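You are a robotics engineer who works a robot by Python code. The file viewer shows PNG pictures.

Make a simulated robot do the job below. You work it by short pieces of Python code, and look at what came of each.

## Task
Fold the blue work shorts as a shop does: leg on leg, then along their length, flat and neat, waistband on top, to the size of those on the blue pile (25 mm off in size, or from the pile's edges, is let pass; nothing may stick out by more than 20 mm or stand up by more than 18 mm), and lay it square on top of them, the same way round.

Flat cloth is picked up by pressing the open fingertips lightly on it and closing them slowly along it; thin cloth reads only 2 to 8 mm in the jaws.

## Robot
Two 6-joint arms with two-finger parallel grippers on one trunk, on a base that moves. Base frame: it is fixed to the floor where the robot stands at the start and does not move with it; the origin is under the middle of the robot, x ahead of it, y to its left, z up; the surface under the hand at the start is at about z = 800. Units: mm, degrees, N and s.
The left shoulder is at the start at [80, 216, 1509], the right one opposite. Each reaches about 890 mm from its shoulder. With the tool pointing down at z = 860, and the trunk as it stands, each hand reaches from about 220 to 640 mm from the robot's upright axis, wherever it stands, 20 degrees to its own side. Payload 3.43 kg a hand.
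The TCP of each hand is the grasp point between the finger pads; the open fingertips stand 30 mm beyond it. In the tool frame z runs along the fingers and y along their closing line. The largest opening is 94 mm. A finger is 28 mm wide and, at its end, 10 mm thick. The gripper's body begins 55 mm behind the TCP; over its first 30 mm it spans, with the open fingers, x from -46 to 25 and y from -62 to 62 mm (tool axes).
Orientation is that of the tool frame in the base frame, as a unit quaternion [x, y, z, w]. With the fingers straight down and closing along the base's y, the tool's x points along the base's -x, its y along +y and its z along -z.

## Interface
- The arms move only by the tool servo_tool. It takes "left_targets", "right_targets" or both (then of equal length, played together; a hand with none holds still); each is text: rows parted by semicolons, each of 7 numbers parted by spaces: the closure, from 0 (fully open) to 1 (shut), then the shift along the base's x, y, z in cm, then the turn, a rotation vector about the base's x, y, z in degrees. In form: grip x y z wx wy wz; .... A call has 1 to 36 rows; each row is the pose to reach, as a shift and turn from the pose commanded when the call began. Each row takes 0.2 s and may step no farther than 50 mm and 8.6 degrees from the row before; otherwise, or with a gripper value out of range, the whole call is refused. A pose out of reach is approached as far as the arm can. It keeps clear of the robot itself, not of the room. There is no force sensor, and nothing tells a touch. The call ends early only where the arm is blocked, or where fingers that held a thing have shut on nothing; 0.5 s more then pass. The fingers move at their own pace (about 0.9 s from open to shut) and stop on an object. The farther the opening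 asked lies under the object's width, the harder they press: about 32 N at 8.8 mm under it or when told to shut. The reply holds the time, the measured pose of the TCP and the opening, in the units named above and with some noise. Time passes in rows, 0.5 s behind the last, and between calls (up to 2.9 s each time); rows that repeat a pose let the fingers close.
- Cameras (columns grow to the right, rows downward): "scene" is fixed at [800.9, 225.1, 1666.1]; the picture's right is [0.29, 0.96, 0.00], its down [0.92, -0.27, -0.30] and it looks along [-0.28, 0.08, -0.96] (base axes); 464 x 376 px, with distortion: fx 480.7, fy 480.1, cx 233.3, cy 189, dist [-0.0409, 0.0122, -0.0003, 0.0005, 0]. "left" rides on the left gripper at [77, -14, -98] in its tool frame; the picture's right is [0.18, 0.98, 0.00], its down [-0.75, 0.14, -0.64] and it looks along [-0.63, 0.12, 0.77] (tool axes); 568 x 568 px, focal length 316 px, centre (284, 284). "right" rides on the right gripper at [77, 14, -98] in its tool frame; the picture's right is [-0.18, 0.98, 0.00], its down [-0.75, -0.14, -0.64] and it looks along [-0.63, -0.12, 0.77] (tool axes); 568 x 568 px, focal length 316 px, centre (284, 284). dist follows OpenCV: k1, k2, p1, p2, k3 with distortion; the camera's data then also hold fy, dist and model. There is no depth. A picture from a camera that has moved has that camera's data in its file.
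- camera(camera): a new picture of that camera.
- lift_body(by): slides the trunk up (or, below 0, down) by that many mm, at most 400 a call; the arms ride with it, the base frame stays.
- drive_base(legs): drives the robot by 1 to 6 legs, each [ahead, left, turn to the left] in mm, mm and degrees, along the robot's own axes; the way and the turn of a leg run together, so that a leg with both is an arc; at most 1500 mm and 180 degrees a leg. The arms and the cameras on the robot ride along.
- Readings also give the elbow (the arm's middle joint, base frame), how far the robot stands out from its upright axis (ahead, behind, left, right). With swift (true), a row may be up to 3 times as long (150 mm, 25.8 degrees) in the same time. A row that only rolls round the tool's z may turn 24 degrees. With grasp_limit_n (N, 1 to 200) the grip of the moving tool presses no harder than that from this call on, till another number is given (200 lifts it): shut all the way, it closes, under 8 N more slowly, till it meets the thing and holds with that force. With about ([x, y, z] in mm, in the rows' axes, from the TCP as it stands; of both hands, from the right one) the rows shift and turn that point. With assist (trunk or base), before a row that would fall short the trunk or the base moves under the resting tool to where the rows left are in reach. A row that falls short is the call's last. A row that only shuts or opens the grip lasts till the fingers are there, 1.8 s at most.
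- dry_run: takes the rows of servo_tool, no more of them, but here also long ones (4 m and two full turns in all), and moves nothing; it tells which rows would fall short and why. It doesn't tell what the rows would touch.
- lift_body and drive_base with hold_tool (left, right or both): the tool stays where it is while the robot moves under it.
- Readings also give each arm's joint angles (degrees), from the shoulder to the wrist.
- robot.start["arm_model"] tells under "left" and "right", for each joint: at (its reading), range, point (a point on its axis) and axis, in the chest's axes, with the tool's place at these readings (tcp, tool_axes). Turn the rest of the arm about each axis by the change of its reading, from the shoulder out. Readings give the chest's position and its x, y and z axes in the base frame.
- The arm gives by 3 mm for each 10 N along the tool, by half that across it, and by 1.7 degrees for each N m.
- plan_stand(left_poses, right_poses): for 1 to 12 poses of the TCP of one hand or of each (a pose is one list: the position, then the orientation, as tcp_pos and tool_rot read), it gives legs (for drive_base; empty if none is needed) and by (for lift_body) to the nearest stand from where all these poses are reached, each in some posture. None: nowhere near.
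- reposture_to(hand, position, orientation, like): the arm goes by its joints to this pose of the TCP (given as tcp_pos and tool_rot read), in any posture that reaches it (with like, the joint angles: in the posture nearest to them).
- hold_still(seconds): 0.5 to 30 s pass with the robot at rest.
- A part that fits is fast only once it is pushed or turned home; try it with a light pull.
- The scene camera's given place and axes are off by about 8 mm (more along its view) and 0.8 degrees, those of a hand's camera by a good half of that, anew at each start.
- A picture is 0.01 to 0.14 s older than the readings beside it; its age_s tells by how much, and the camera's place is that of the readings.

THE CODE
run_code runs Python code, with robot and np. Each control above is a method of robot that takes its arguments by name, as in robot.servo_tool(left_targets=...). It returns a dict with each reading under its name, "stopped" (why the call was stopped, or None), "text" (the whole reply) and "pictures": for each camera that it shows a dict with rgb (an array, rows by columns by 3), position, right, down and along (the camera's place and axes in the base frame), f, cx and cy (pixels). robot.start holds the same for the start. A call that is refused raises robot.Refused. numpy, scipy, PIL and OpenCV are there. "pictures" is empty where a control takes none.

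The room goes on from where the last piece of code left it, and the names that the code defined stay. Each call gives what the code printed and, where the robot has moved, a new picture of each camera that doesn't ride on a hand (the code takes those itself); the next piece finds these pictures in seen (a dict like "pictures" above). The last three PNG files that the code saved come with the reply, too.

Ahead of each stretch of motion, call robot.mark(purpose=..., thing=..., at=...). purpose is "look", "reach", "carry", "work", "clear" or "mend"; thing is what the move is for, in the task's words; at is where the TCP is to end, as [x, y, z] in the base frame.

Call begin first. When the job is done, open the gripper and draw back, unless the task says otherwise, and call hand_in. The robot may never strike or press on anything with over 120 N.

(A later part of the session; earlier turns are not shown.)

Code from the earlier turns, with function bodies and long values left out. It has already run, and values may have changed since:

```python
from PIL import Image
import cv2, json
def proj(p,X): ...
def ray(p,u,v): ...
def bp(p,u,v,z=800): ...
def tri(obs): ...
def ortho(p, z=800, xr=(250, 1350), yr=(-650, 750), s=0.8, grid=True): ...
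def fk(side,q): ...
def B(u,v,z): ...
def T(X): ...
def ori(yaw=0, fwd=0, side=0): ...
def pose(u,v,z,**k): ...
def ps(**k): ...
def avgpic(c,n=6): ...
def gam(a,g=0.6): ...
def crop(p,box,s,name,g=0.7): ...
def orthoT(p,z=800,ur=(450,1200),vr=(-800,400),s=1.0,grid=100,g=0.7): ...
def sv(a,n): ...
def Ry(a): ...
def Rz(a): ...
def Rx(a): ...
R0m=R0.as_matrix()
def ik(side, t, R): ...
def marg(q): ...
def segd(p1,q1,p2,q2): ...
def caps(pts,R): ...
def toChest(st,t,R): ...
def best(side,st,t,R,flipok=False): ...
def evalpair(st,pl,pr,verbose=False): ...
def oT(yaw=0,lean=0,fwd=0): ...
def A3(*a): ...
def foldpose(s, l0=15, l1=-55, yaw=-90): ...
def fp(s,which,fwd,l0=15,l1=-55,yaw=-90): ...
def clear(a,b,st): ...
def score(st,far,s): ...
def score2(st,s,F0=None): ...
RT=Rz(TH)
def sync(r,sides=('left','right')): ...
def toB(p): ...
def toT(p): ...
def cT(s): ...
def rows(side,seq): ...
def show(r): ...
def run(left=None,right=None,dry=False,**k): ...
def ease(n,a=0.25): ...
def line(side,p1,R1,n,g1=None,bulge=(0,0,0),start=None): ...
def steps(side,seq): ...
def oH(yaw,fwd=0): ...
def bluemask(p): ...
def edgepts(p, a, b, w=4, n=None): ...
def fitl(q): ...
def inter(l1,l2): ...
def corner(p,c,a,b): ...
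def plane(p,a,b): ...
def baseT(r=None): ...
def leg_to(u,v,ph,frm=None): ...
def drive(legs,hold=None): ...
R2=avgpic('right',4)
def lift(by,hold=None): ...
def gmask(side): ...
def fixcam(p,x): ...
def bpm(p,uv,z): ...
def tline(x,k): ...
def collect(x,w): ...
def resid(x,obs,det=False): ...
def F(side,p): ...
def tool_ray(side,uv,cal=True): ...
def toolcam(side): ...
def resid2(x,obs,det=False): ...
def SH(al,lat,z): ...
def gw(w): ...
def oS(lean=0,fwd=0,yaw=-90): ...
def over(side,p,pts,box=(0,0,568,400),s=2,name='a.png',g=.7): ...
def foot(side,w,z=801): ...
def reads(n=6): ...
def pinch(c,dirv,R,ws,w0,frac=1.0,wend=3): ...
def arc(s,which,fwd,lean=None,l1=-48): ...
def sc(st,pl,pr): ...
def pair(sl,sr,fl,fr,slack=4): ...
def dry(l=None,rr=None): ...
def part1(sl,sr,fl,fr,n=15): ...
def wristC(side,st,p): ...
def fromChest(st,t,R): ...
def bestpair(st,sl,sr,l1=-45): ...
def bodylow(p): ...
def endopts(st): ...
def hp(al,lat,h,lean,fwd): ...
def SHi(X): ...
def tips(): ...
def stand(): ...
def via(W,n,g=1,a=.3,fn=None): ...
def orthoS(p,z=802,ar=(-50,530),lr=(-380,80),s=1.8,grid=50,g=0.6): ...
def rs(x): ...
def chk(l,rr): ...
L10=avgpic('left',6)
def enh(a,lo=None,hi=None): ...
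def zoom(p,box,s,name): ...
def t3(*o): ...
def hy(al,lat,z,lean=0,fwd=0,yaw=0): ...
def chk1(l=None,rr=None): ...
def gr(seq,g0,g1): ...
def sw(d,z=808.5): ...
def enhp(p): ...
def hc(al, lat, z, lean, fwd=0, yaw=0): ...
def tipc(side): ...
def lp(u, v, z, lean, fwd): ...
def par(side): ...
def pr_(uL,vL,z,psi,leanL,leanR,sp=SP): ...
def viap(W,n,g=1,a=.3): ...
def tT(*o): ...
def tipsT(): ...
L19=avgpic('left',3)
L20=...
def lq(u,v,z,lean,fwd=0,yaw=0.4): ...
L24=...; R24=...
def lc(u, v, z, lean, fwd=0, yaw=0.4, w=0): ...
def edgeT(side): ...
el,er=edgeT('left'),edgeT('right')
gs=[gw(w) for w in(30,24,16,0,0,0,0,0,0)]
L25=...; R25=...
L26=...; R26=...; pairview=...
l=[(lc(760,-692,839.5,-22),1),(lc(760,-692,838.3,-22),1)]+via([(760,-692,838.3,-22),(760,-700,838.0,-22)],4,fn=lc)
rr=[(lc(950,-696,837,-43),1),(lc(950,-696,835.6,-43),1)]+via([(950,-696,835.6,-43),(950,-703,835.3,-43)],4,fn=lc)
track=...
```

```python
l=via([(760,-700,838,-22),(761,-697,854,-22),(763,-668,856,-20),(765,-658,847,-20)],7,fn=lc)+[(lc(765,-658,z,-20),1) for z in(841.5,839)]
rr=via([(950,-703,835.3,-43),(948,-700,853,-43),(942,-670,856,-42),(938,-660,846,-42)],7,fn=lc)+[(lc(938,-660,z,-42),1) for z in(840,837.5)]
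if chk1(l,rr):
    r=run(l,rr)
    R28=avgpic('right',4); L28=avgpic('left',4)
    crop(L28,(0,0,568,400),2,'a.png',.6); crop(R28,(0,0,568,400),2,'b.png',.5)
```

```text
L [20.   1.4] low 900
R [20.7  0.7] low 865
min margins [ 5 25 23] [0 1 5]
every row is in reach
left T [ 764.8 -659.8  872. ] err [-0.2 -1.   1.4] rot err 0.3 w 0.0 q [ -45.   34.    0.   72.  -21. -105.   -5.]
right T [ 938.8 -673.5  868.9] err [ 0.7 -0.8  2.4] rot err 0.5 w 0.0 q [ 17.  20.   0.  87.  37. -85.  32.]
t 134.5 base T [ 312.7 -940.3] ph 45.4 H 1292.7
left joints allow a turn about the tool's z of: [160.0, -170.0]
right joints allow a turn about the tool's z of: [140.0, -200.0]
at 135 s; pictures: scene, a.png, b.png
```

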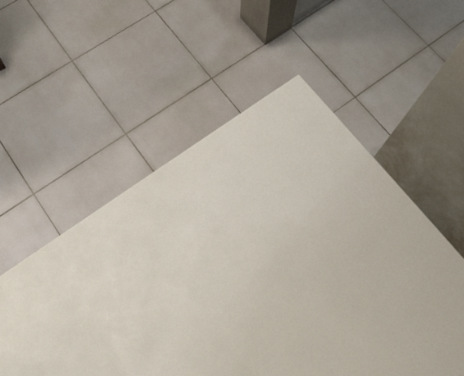

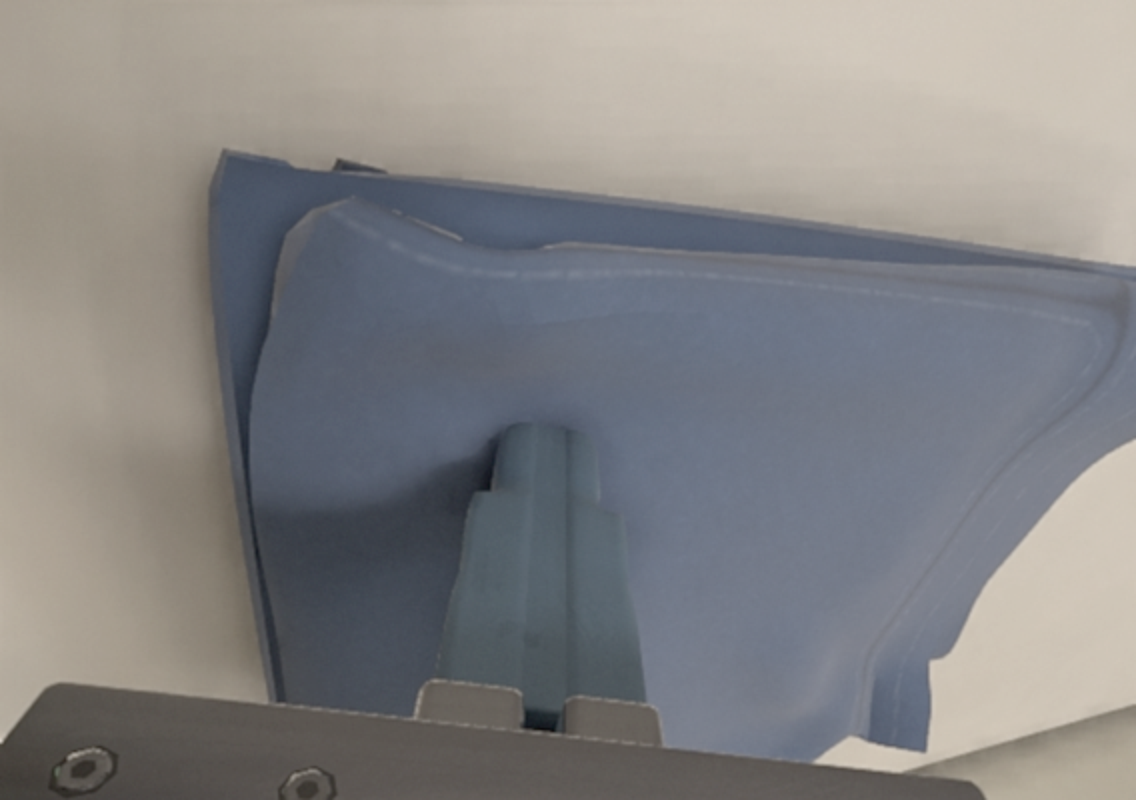

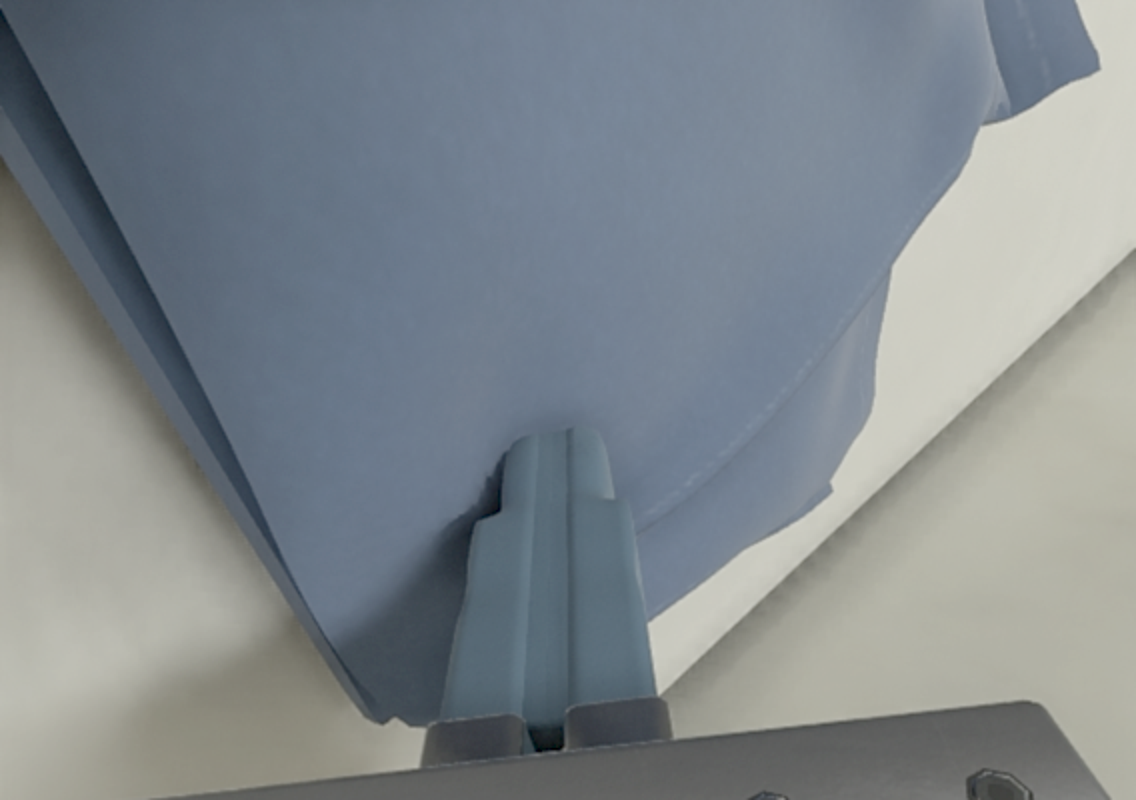

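```python
tipsT(); print(edgeT('left'),edgeT('right'), stand())
sv(np.hstack([cv2.resize(gam(L28['rgb'],.65),None,fx=1.6,fy=1.6,interpolation=cv2.INTER_CUBIC),cv2.resize(gam(R28['rgb'],.65),None,fx=1.6,fy=1.6,interpolation=cv2.INTER_CUBIC)]),'a.png')
a=orthoT(F('left',L28),z=838,ur=(660,1060),vr=(-780,-380),s=2,grid=50,g=.55)
b=orthoT(F('right',R28),z=838,ur=(660,1060),vr=(-780,-380),s=2,grid=50,g=.55)
sv(np.hstack([a,b]),'b.png')
print(T(F('left',L28)['position']),T(F('right',R28)['position']))
```

```text
left tip T [ 764.9 -648.6  842.4]
right tip T [ 937.9 -652.6  844.2]
[ 765. -658.  839.] [ 938.  -660.   837.5] (np.float64(312.7482085797606), np.float64(-940.2587718442995), 45.39999999999999, 1292.7)
[ 689.5 -700.2  956. ] [ 865.9 -726.4  945.4]
at 135 s; pictures: a.png, b.png
```

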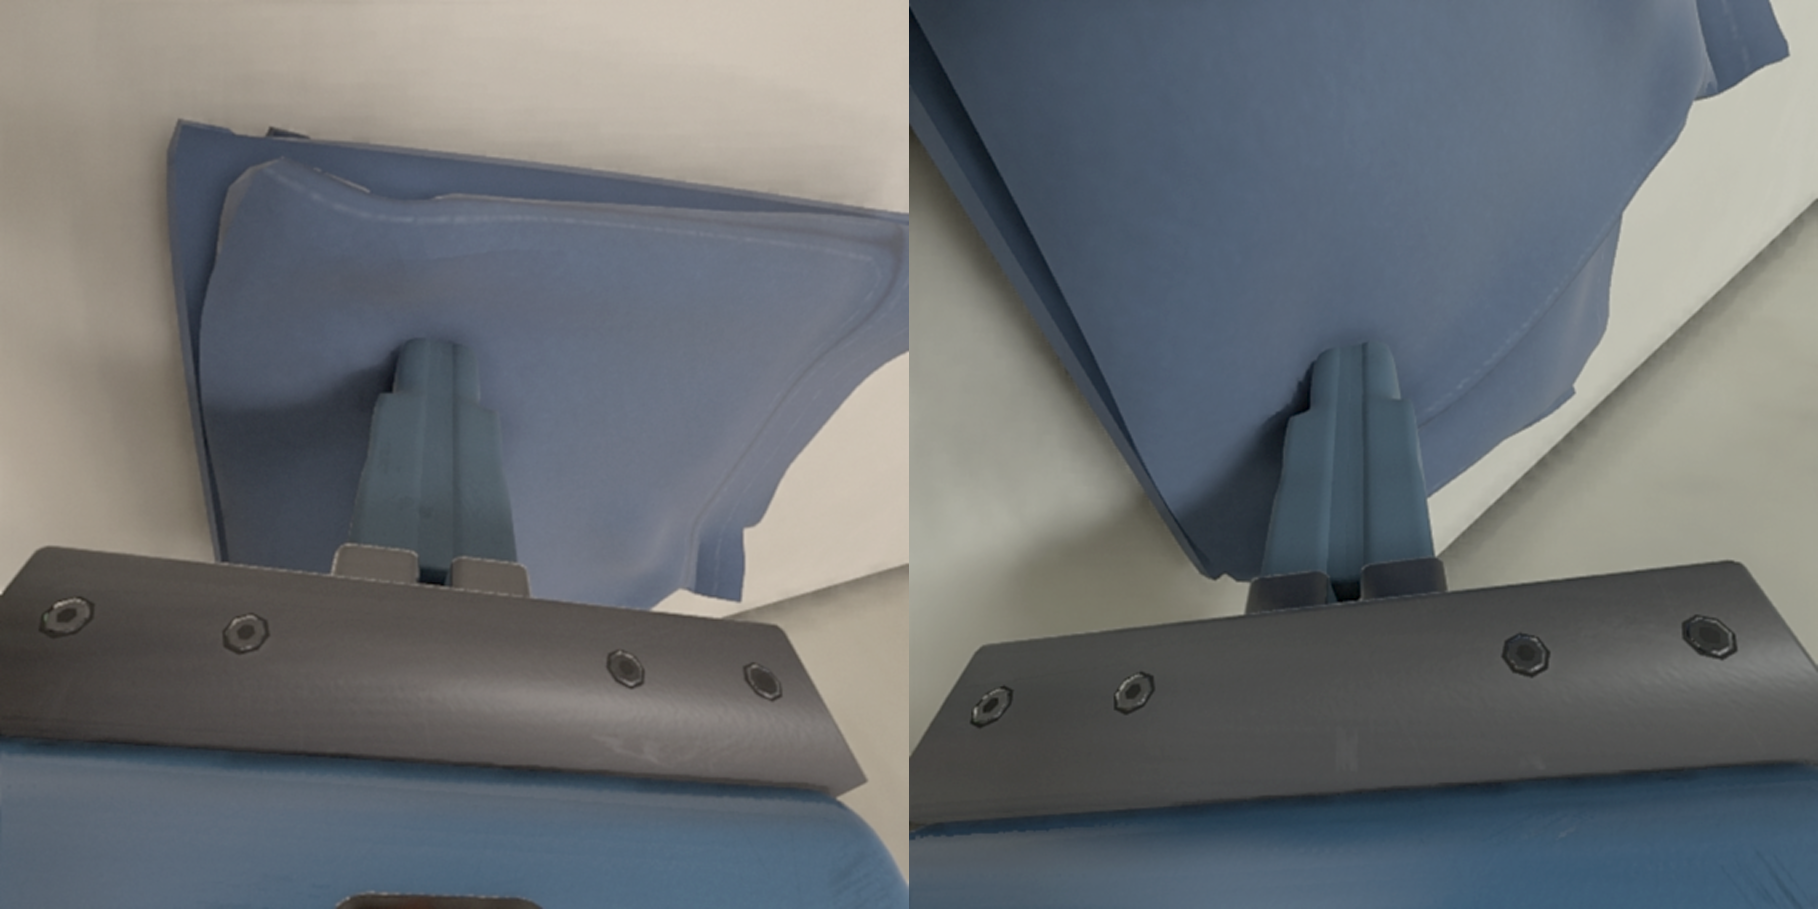

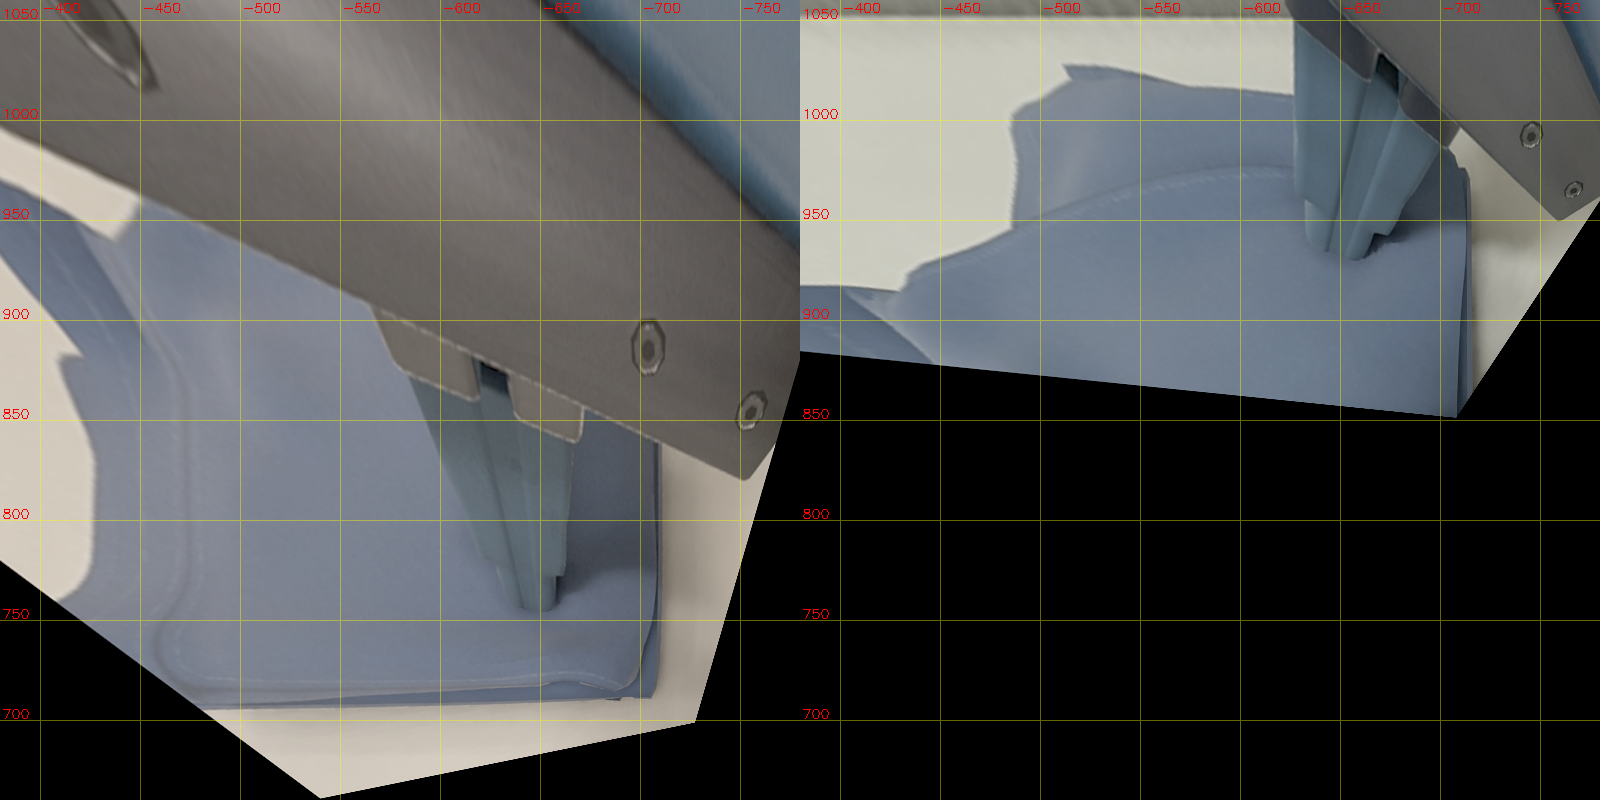

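```python
l=via([(765,-658,839,-20),(765,-665,838.3,-20)],4,fn=lc)
rr=via([(938,-660,837.5,-42),(938,-667,837.5,-42)],4,fn=lc)
ok=chk1(l,rr)
if ok:
    robot.mark(purpose="mend",thing="folded blue shorts, drawn square with the pile",at=[float(x) for x in toB(rr[-1][0])[0]])
    run(l,rr)
    L29=avgpic('left',6); R29=avgpic('right',6)
    pairview('left',L28,L29,838,(680,980),(-750,-380),2.2,'a.png')
    pairview('right',R28,R29,838,(850,1060),(-750,-380),3,'b.png')
    for nm,X in [('pile near fold corner',A3(713,-706,831)),('my near fold corner',A3(718,-690,846)),('lower waist tab',A3(875,-425,845))]:
        print(nm,track('left',L28,L29,X))
    for nm,X in [('hem corner',A3(1027,-513,838)),('hem corner2',A3(1002,-486,838)),('waist corner',A3(925,-432,838)),('pile far corner',A3(975,-712,838))]:
        print(nm,track('right',R28,R29,X))
```

```text
L [2.5 0. ] low 900
R [2.5 0. ] low 866
min margins [10 29 23] [0 1 0]
every row is in reach
left T [ 765.  -664.1  871.4] err [-0.   1.7  1.5] rot err 0.5 w 0.0 q [ -46.   34.    0.   72.  -21. -105.   -5.]
right T [ 938.5 -677.6  868.5] err [0.4 2.  2. ] rot err 0.8 w 0.0 q [ 18.  19.   0.  88.  37. -85.  31.]
t 135.6 base T [ 312.7 -940. ] ph 45.4 H 1292.5
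left joints allow a turn about the tool's z of: [160.0, -170.0]
right joints allow a turn about the tool's z of: [140.0, -200.0]
pile near fold corner [-0.  -0.4  0. ]
my near fold corner [-0.2 -0.5  0. ]
lower waist tab [ 0.8 -1.   0. ]
hem corner [0.2 0.5 0. ]
hem corner2 [0.3 0.4 0. ]
waist corner [-0.1 -1.   0. ]
pile far corner [-0.1 -0.5  0. ]
at 136 s; pictures: scene, a.png, b.png
```

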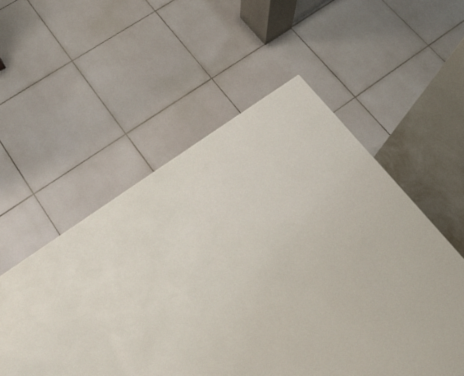

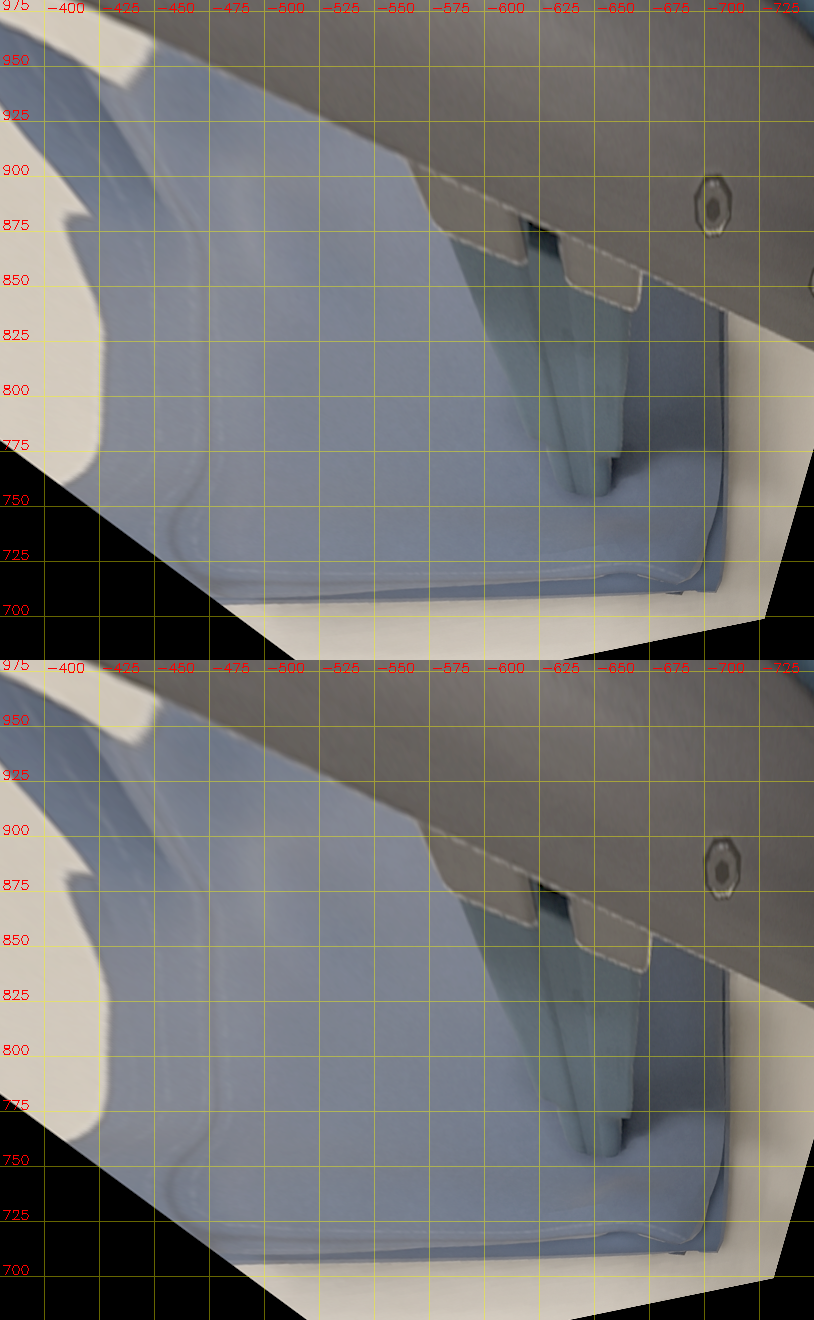

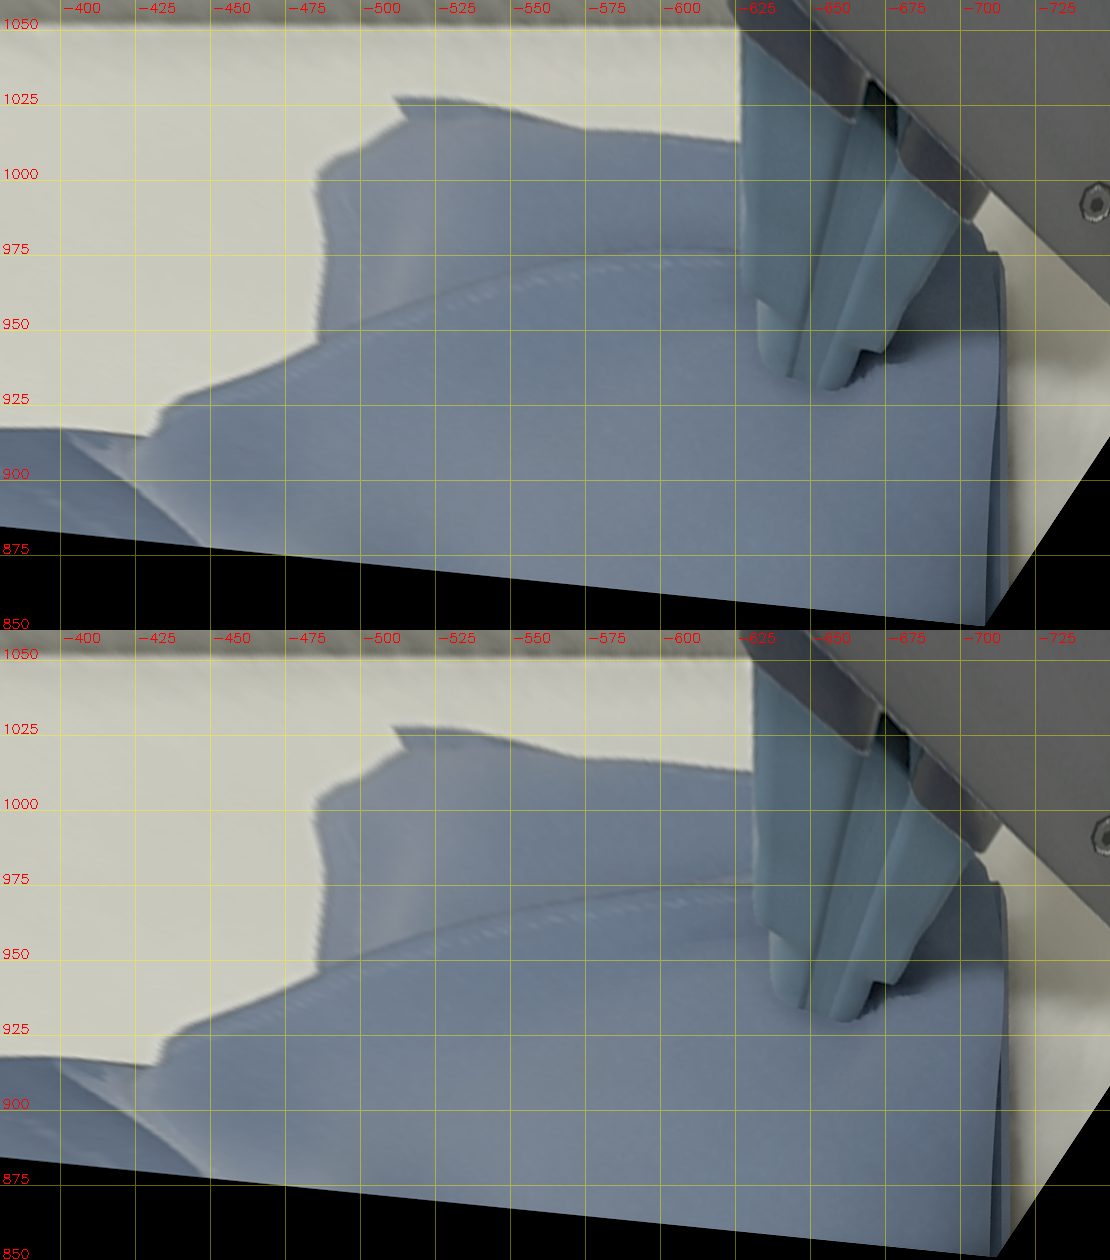

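```python
st=stand()
for lean in (-15,-25,-35,-45,-55):
    print('R pinch',lean,[sc(st,lq(800,-420,920,0),lc(u,-720,828,lean,w=30)) for u in (830,860,890)])
for fwd in (0,15,30):
  for lean in (0,-15,-30):
    print('L',fwd,lean,[sc(st,lq(u,v,z,lean,fwd),lc(860,-720,828,-45,w=30))[0] for u,v,z in ((800,-420,920),(850,-450,842),(910,-430,835),(720,-425,842))])
pics={k:v for k,v in globals().items() if isinstance(v,dict) and 'rgb' in v and k[0] in 'LR'}
for k,v in pics.items(): print(k,np.round(T(v['position'])),end='; ')
```

```text
R pinch -15 [(4, 7, 87), (4, 8, 94), (4, 10, 103)]
R pinch -25 [(4, 14, 79), (4, 14, 85), (4, 15, 93)]
R pinch -35 [(4, 21, 74), (4, 20, 79), (4, 21, 86)]
R pinch -45 [(4, 27, 70), (4, 27, 74), (4, 26, 80)]
R pinch -55 [(4, 33, 69), (4, 32, 71), (4, 31, 76)]
L 0 0 [4, -99, -99, 13]
L 0 -15 [18, -99, -99, 17]
L 0 -30 [22, -99, -99, 22]
L 15 0 [19, 4, -99, 19]
L 15 -15 [22, 17, -99, 25]
L 15 -30 [28, 22, -99, 32]
L 30 0 [27, 30, -99, 30]
L 30 -15 [32, 34, 2, 37]
L 30 -30 [34, 29, 7, 38]
L [ 514.  254. 1160.]; R_ [ 495. -198. 1170.]; R0p [ 495. -198. 1170.]; L0p [ 514.  254. 1160.]; L1 [ 561.  361. 1098.]; R1 [ 272. -526. 1179.]; L2 [ 559.  364. 1097.]; R2 [ 598. -350. 1178.]; R3 [ 849.  155. 1178.]; L4 [559. 364. 973.]; R4 [ 850.  155. 1054.]; L5 [550. 359. 939.]; R5 [989. 271. 939.]; L6 [550. 359. 930.]; R6 [988. 270. 931.]; L7 [574. 361. 930.]; R7 [964. 268. 931.]; L8 [ 513.   54. 1089.]; R8 [ 922.  -28. 1053.]; L9 [ 580. -297.  991.]; R9 [1005. -222.  975.]; L10 [ 552. -308. 1030.]; R10 [ 995. -278. 1064.]; R11 [ 781. -149.  937.]; L11 [ 497.  -78. 1033.]; R12 [ 979. -166. 1035.]; L12 [ 497.  -78. 1033.]; R13 [1040. -172.  963.]; L13 [ 572. -289.  957.]; R14 [1004. -195. 1042.]; L14 [ 533. -258. 1016.]; R15 [ 782. -194.  954.]; L15 [736.  27.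 947.]; R16 [ 781. -186.  935.]; L16 [737.  27. 933.]; R17 [ 782. -186. 1058.]; L17 [ 737.   28. 1056.]; R18 [ 882.  -89. 1181.]; L18 [ 673.  -92. 1177.]; R19 [ 884. -471. 1181.]; L19 [ 675. -477. 1177.]; R20 [ 884. -466. 1058.]; L20 [ 674. -466. 1058.]; R21 [ 885. -677. 1042.]; L21 [ 674. -676. 1044.]; R22 [ 883. -747.  952.]; L22 [ 672. -741.  960.]; R23 [ 880. -778.  923.]; L23 [ 670. -769.  933.]; R24 [ 852. -780. 1087.]; L24 [ 596. -737. 1052.]; R25 [ 875. -759.  951.]; L25 [ 684. -736.  959.]; R26 [ 876. -767.  949.]; L26 [ 684. -744.  958.]; R27 [ 876. -774.  944.]; L27 [ 684. -751.  954.]; R28 [ 863. -730.  950.]; L28 [ 688. -707.  959.]; L29 [ 688. -711.  958.]; R29 [ 863. -735.  950.];
at 136 s; pictures: none, as the robot has not moved
```

```python
sv(np.hstack([cv2.resize(gam(L24['rgb'],.65),None,fx=1.6,fy=1.6,interpolation=cv2.INTER_CUBIC),cv2.resize(gam(R24['rgb'],.65),None,fx=1.6,fy=1.6,interpolation=cv2.INTER_CUBIC)]),'a.png')
crop(L29,(380,260,520,400),6,'b.png',g=.6)
for ph in (10,20,30):
  for v0 in (-600,-680,-760):
    for H in (1200,1292):
      s_=(313,v0,ph,H)
      print(s_,[sc(s_,lq(u,v,z,0,10),lc(860,-720,828,-45,w=30)) for u,v,z in ((800,-420,920),(915,-425,835),(720,-425,842))])
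```

```text
(313, -600, 10, 1200) [(-23, -4, 8), (1, -4, 8), (-16, -4, -10)]
(313, -600, 10, 1292) [(-8, 5, 89), (15, 5, 89), (1, 5, 70)]
(313, -680, 10, 1200) [(-23, 2, 6), (1, 2, 6), (-16, 2, -10)]
(313, -680, 10, 1292) [(-8, 12, 87), (15, 12, 87), (1, 12, 70)]
(313, -760, 10, 1200) [(-21, 9, 10), (2, 9, 10), (-15, 9, -6)]
(313, -760, 10, 1292) [(-7, 20, 90), (16, 20, 90), (1, 20, 72)]
(313, -600, 20, 1200) [(-18, -7, 0), (6, -7, 0), (-13, -7, 0)]
(313, -600, 20, 1292) [(-5, 2, 81), (20, 2, 81), (2, 2, 76)]
(313, -680, 20, 1200) [(-18, 0, -3), (6, 0, -3), (-13, 0, -3)]
(313, -680, 20, 1292) [(-5, 9, 78), (20, 9, 78), (2, 9, 76)]
(313, -760, 20, 1200) [(-17, 6, -2), (7, 6, -2), (-13, 6, -2)]
(313, -760, 20, 1292) [(-4, 17, 80), (21, 17, 80), (3, 17, 79)]
(313, -600, 30, 1200) [(-14, -11, -6), (13, -11, -6), (-10, -11, -6)]
(313, -600, 30, 1292) [(-1, -2, 76), (21, -2, 76), (4, -2, 76)]
(313, -680, 30, 1200) [(-14, -4, -10), (13, -4, -10), (-10, -4, -10)]
(313, -680, 30, 1292) [(-1, 5, 73), (27, 5, 73), (4, 5, 73)]
(313, -760, 30, 1200) [(-12, 3, -10), (14, 3, -10), (-9, 3, -10)]
(313, -760, 30, 1292) [(0, 14, 73), (22, 14, 73), (5, 14, 73)]
at 136 s; pictures: a.png, b.png
```

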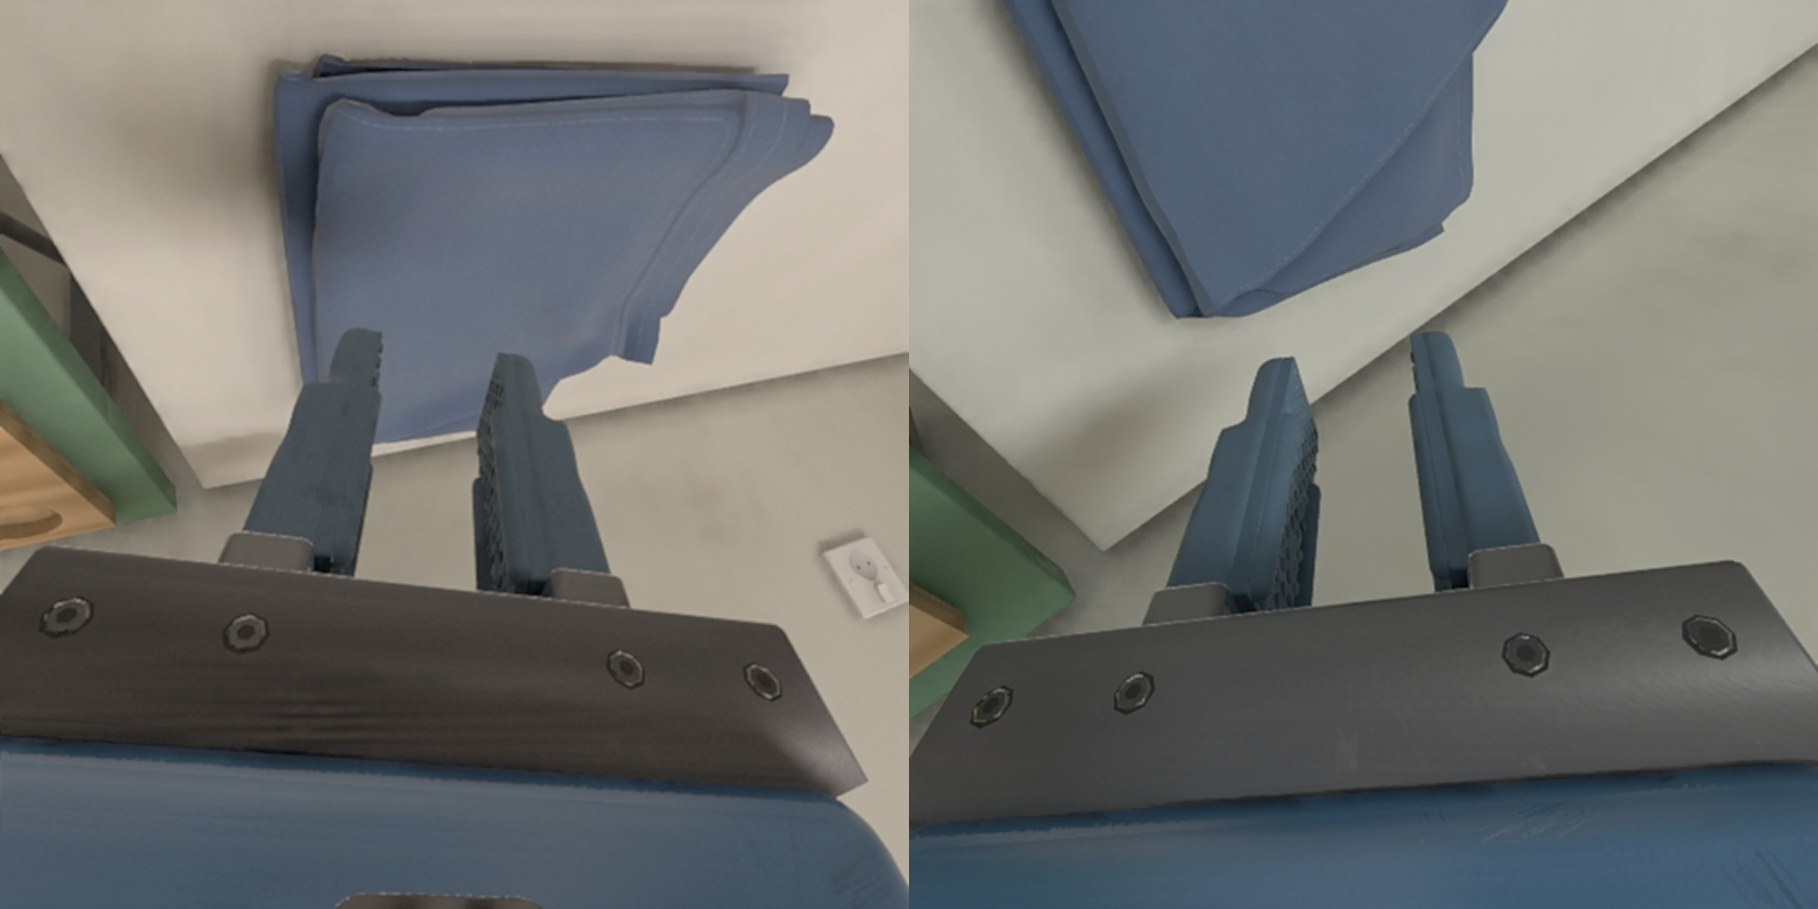

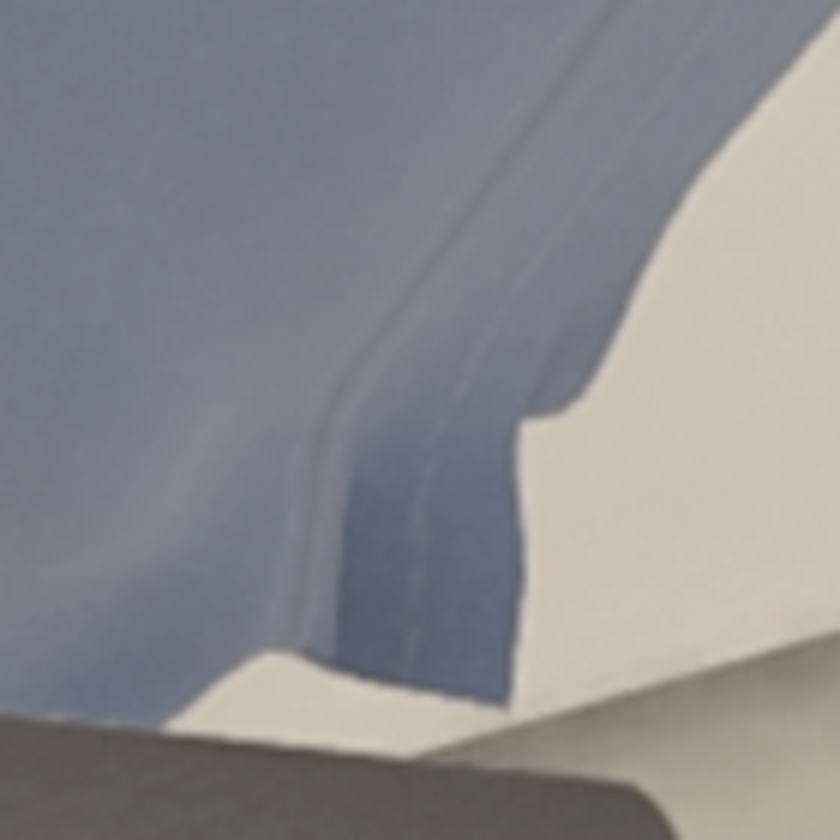

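```python
def lc2q(u,v,z,lean,fwd=0,w=0):
    p,R=lc(u,v,z,lean,fwd,w=w); t=p+30*R[:,2]; return (t[0],t[1],t[2],lean,fwd)
n=13
l=via([lc2q(765,-665,838.3,-20),(765,-625,878,-16,2),(767,-520,912,-8,7),(770,-405,925,0,12)],n,fn=lq)
rr=via([lc2q(938,-667,837.5,-42),(936,-668,866,-42,0),(905,-692,876,-43,0),lc2q(865,-732,842,-45,0,34)],n,fn=lq)
rr=[(p,1+(gw(34)-1)*np.clip((i-2)/7,0,1)) for i,(p,_) in enumerate(rr)]
ok=chk1(l,rr)
print([np.round(x[0][0]+30*x[0][1][:,2]) for x in l[:4]],[np.round(x[0][0]+30*x[0][1][:,2]) for x in rr[:4]])
if ok:
    robot.mark(purpose="reach",thing="fold of the blue shorts, to draw them square with the pile",at=[float(x) for x in toB(rr[-1][0])[0]])
    run(l,rr)
    L30=avgpic('left',6); R30=avgpic('right',6)
    sv(np.hstack([cv2.resize(gam(L30['rgb'],.65),None,fx=1.6,fy=1.6,interpolation=cv2.INTER_CUBIC),cv2.resize(gam(R30['rgb'],.65),None,fx=1.6,fy=1.6,interpolation=cv2.INTER_CUBIC)]),'a.png')
    sv(orthoT(F('left',L30),z=840,ur=(680,1060),vr=(-760,-370),s=2.5,grid=25,g=.55),'b.png')
    print(T(F('left',L30)['position']),T(F('right',R30)['position']))
```

```text
L [42.   3.4] low 902
R [15.5  0.6] low 867
min margins [ 5 22 23] [5 7 0]
every row is in reach
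[array([ 765., -655.,  843.]), array([ 765., -654.,  848.]), array([ 765., -650.,  855.]), array([ 765., -642.,  866.])] [array([ 938., -660.,  845.]), array([ 939., -660.,  848.]), array([ 940., -661.,  853.]), array([ 939., -664.,  859.])]
left T [ 764.  -404.9  953.8] err [ 0.2  0.1 -0.5] rot err 0.3 w 0.0 q [ -12.   47.    0.   65.    7. -101.  -31.]
right T [ 866.  -733.8  881.2] err [ 1.   0.3 -1.1] rot err 0.3 w 34.0 q [ 21.   5.   0. 108.  40. -91.  33.]
t 138.8 base T [ 312.7 -940.3] ph 45.4 H 1292.5
left joints allow a turn about the tool's z of: [140.0, -200.0]
right joints allow a turn about the tool's z of: [140.0, -200.0]
[ 670.5 -413.7 1028.7] [ 793.5 -790.1  956. ]
at 139 s; pictures: scene, a.png, b.png
```

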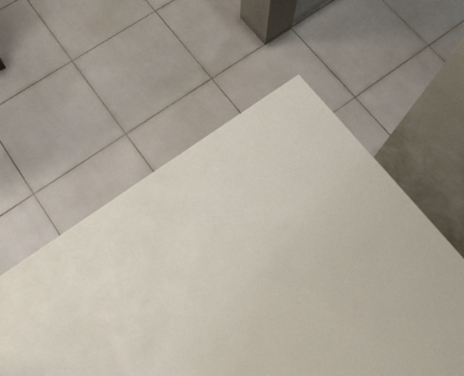

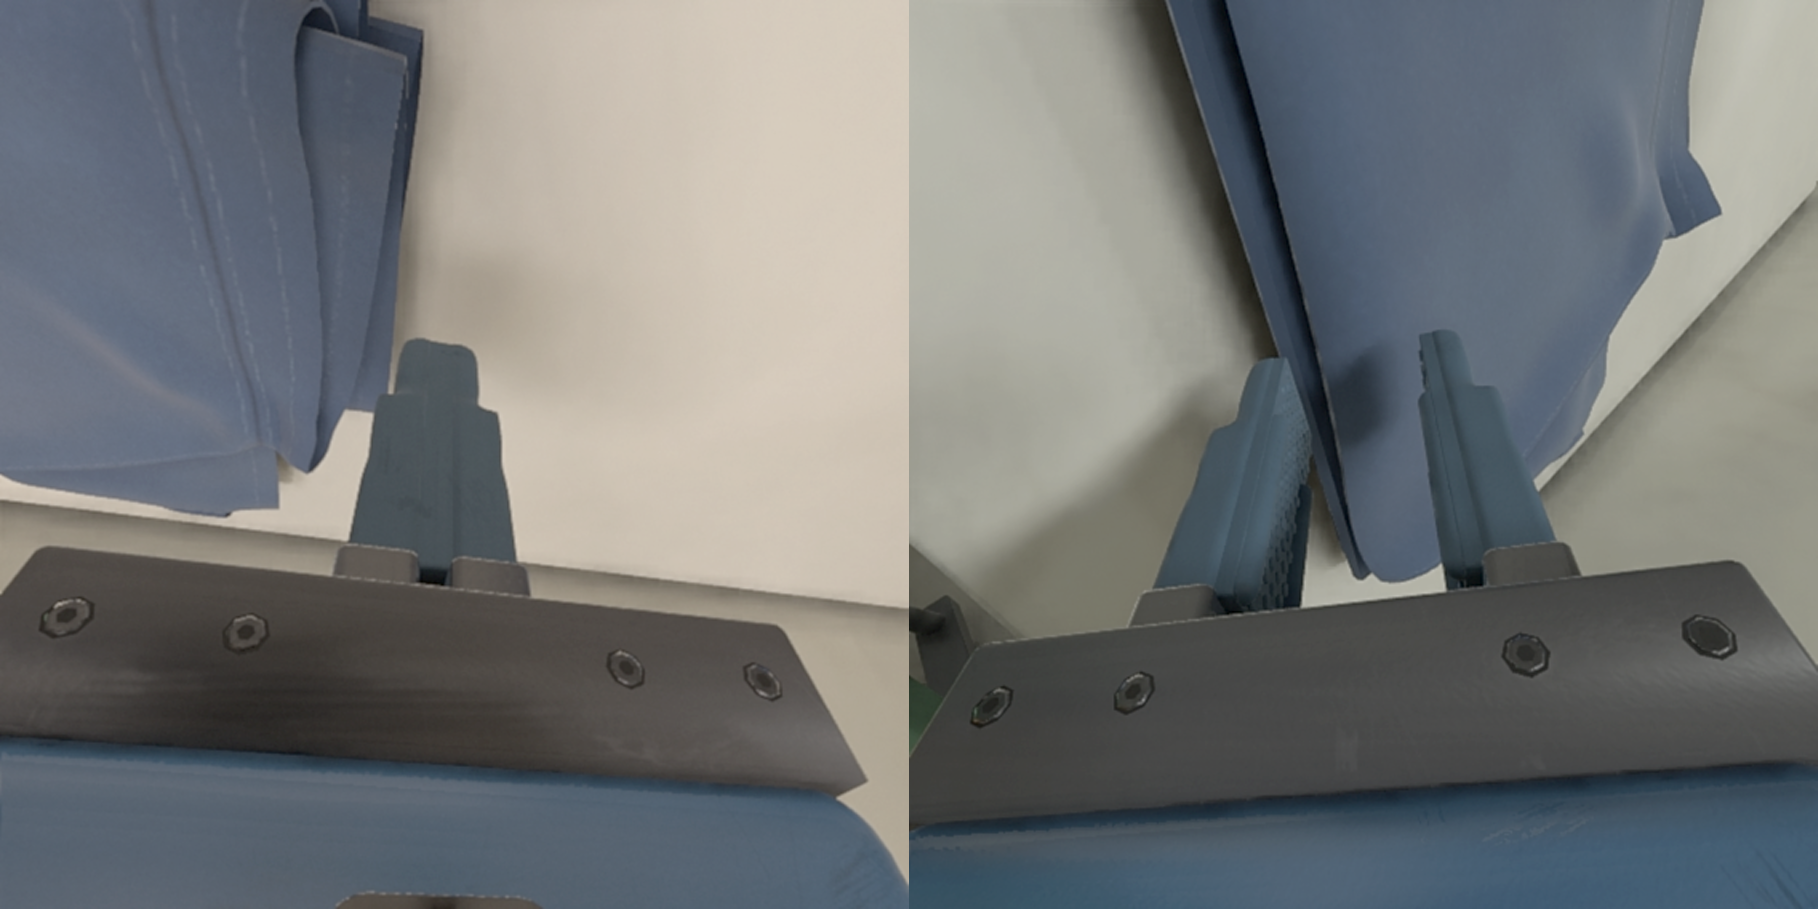

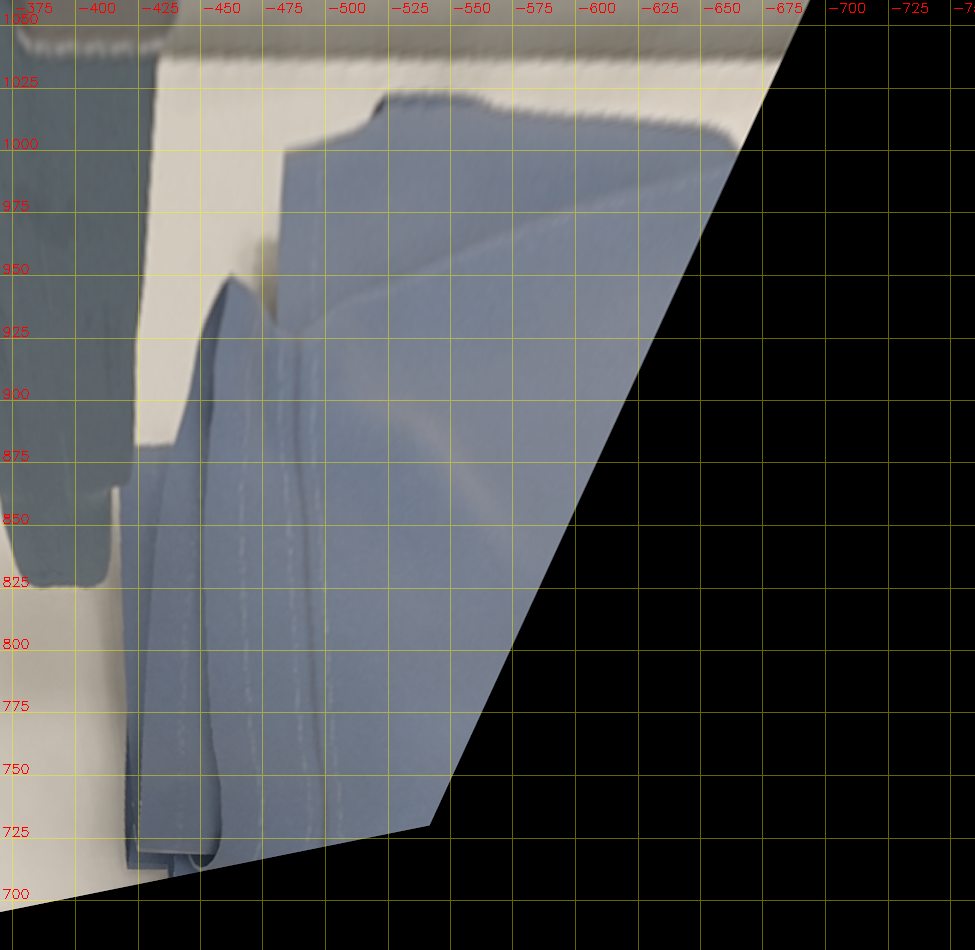

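```python
L30=avgpic('left',16)
crop(L30,(150,0,290,140),7,'a.png',g=.55)
crop(L30,(130,190,290,350),6,'b.png',g=.55)
a=np.array(Image.fromarray(gam(L24['rgb'],.55)).crop((420,20,540,140)).resize((840,840),Image.BICUBIC)); sv(a,'c.png')
```

```text
at 139 s; pictures: a.png, b.png, c.png
```

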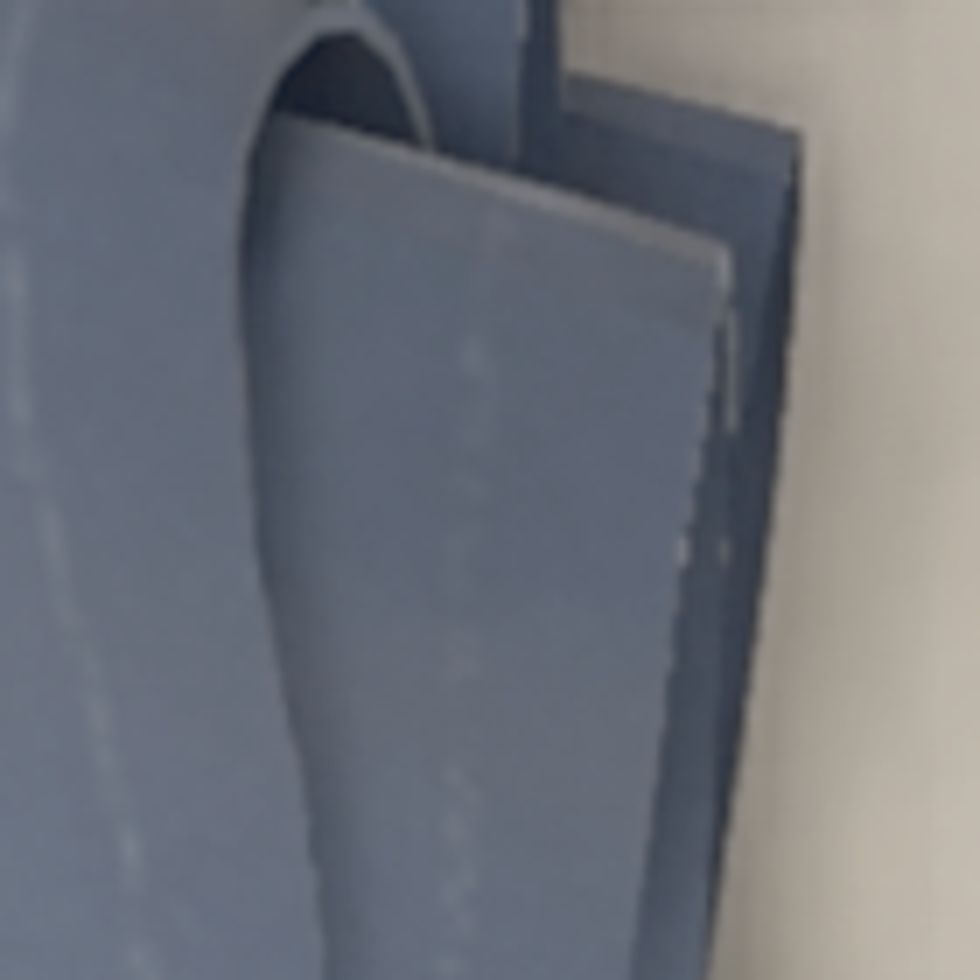

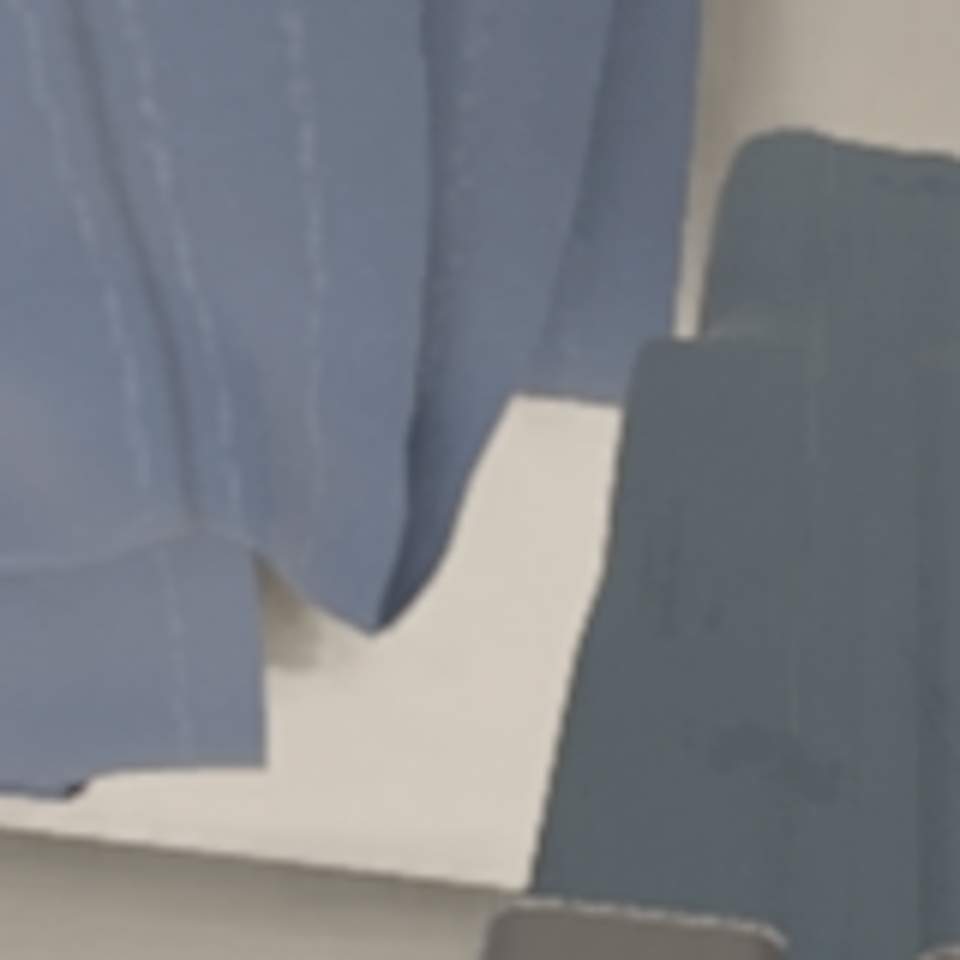

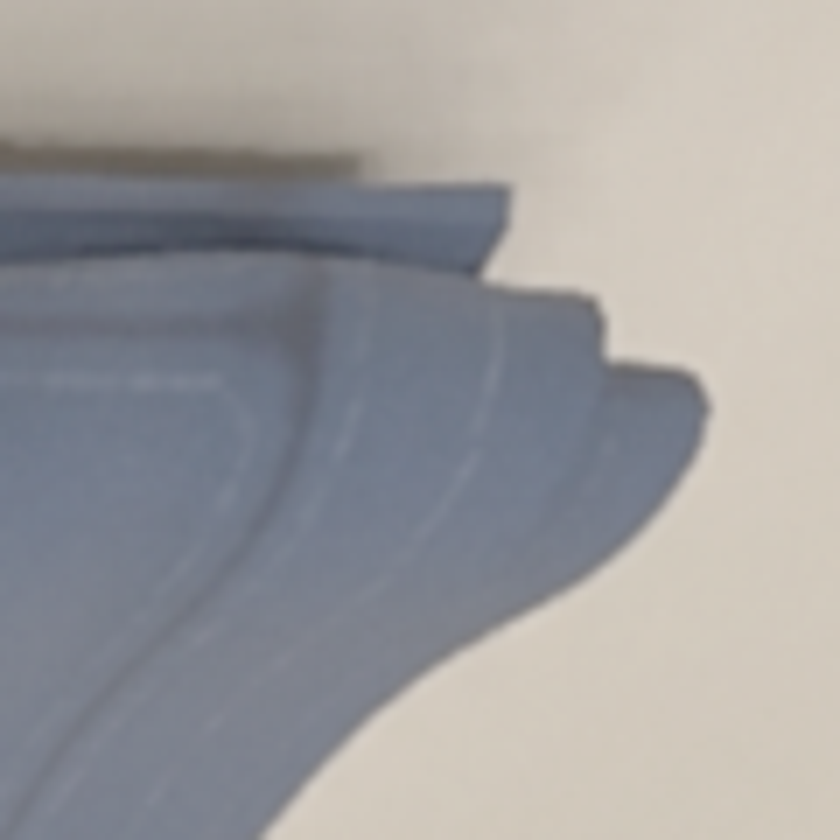

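```python
for k in ('R1','R2','R9','R10','L10','R14','L19','R19','L20','R20','L21','R21'):
    p=globals()[k]; s='left' if k[0]=='L' else 'right'
    uv=proj(F(s,p),RT@A3(715,-424,825)); uv2=proj(F(s,p),RT@A3(900,-424,825)); print(k,np.round(T(p['position'])),np.round(uv),np.round(uv2))
sv(np.hstack([cv2.resize(gam(x['rgb'],.6),None,fx=1.6,fy=1.6,interpolation=cv2.INTER_CUBIC) for x in (R2,L10)]),'a.png')
sv(np.hstack([cv2.resize(gam(x['rgb'],.6),None,fx=1.6,fy=1.6,interpolation=cv2.INTER_CUBIC) for x in (L19,L20)]),'b.png')
sv(orthoT(F('right',R2),z=828,ur=(680,1060),vr=(-760,-370),s=2.5,grid=25,g=.55),'c.png')
```

```text
R1 [ 272. -526. 1179.] [646.  78.] [674. 158.]
R2 [ 598. -350. 1178.] [243.  52.] [315. 187.]
R9 [1005. -222.  975.] [-722. 1341.] [-165. 1791.]
R10 [ 995. -278. 1064.] [-115.  542.] [155. 520.]
L10 [ 552. -308. 1030.] [305. 286.] [435. 285.]
R14 [1004. -195. 1042.] [-70. 605.] [175. 597.]
L19 [ 675. -477. 1177.] [14. 28.] [ 70. 242.]
R19 [ 884. -471. 1181.] [-436. -412.] [-36. 121.]
L20 [ 674. -466. 1058.] [ 3. 59.] [ 80. 316.]
R20 [ 884. -466. 1058.] [-1547. -1632.] [-64. 144.]
L21 [ 674. -676. 1044.] [309.  89.] [273. 257.]
R21 [ 885. -677. 1042.] [ 133. -423.] [239.  55.]
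at 139 s; pictures: a.png, b.png, c.png
```

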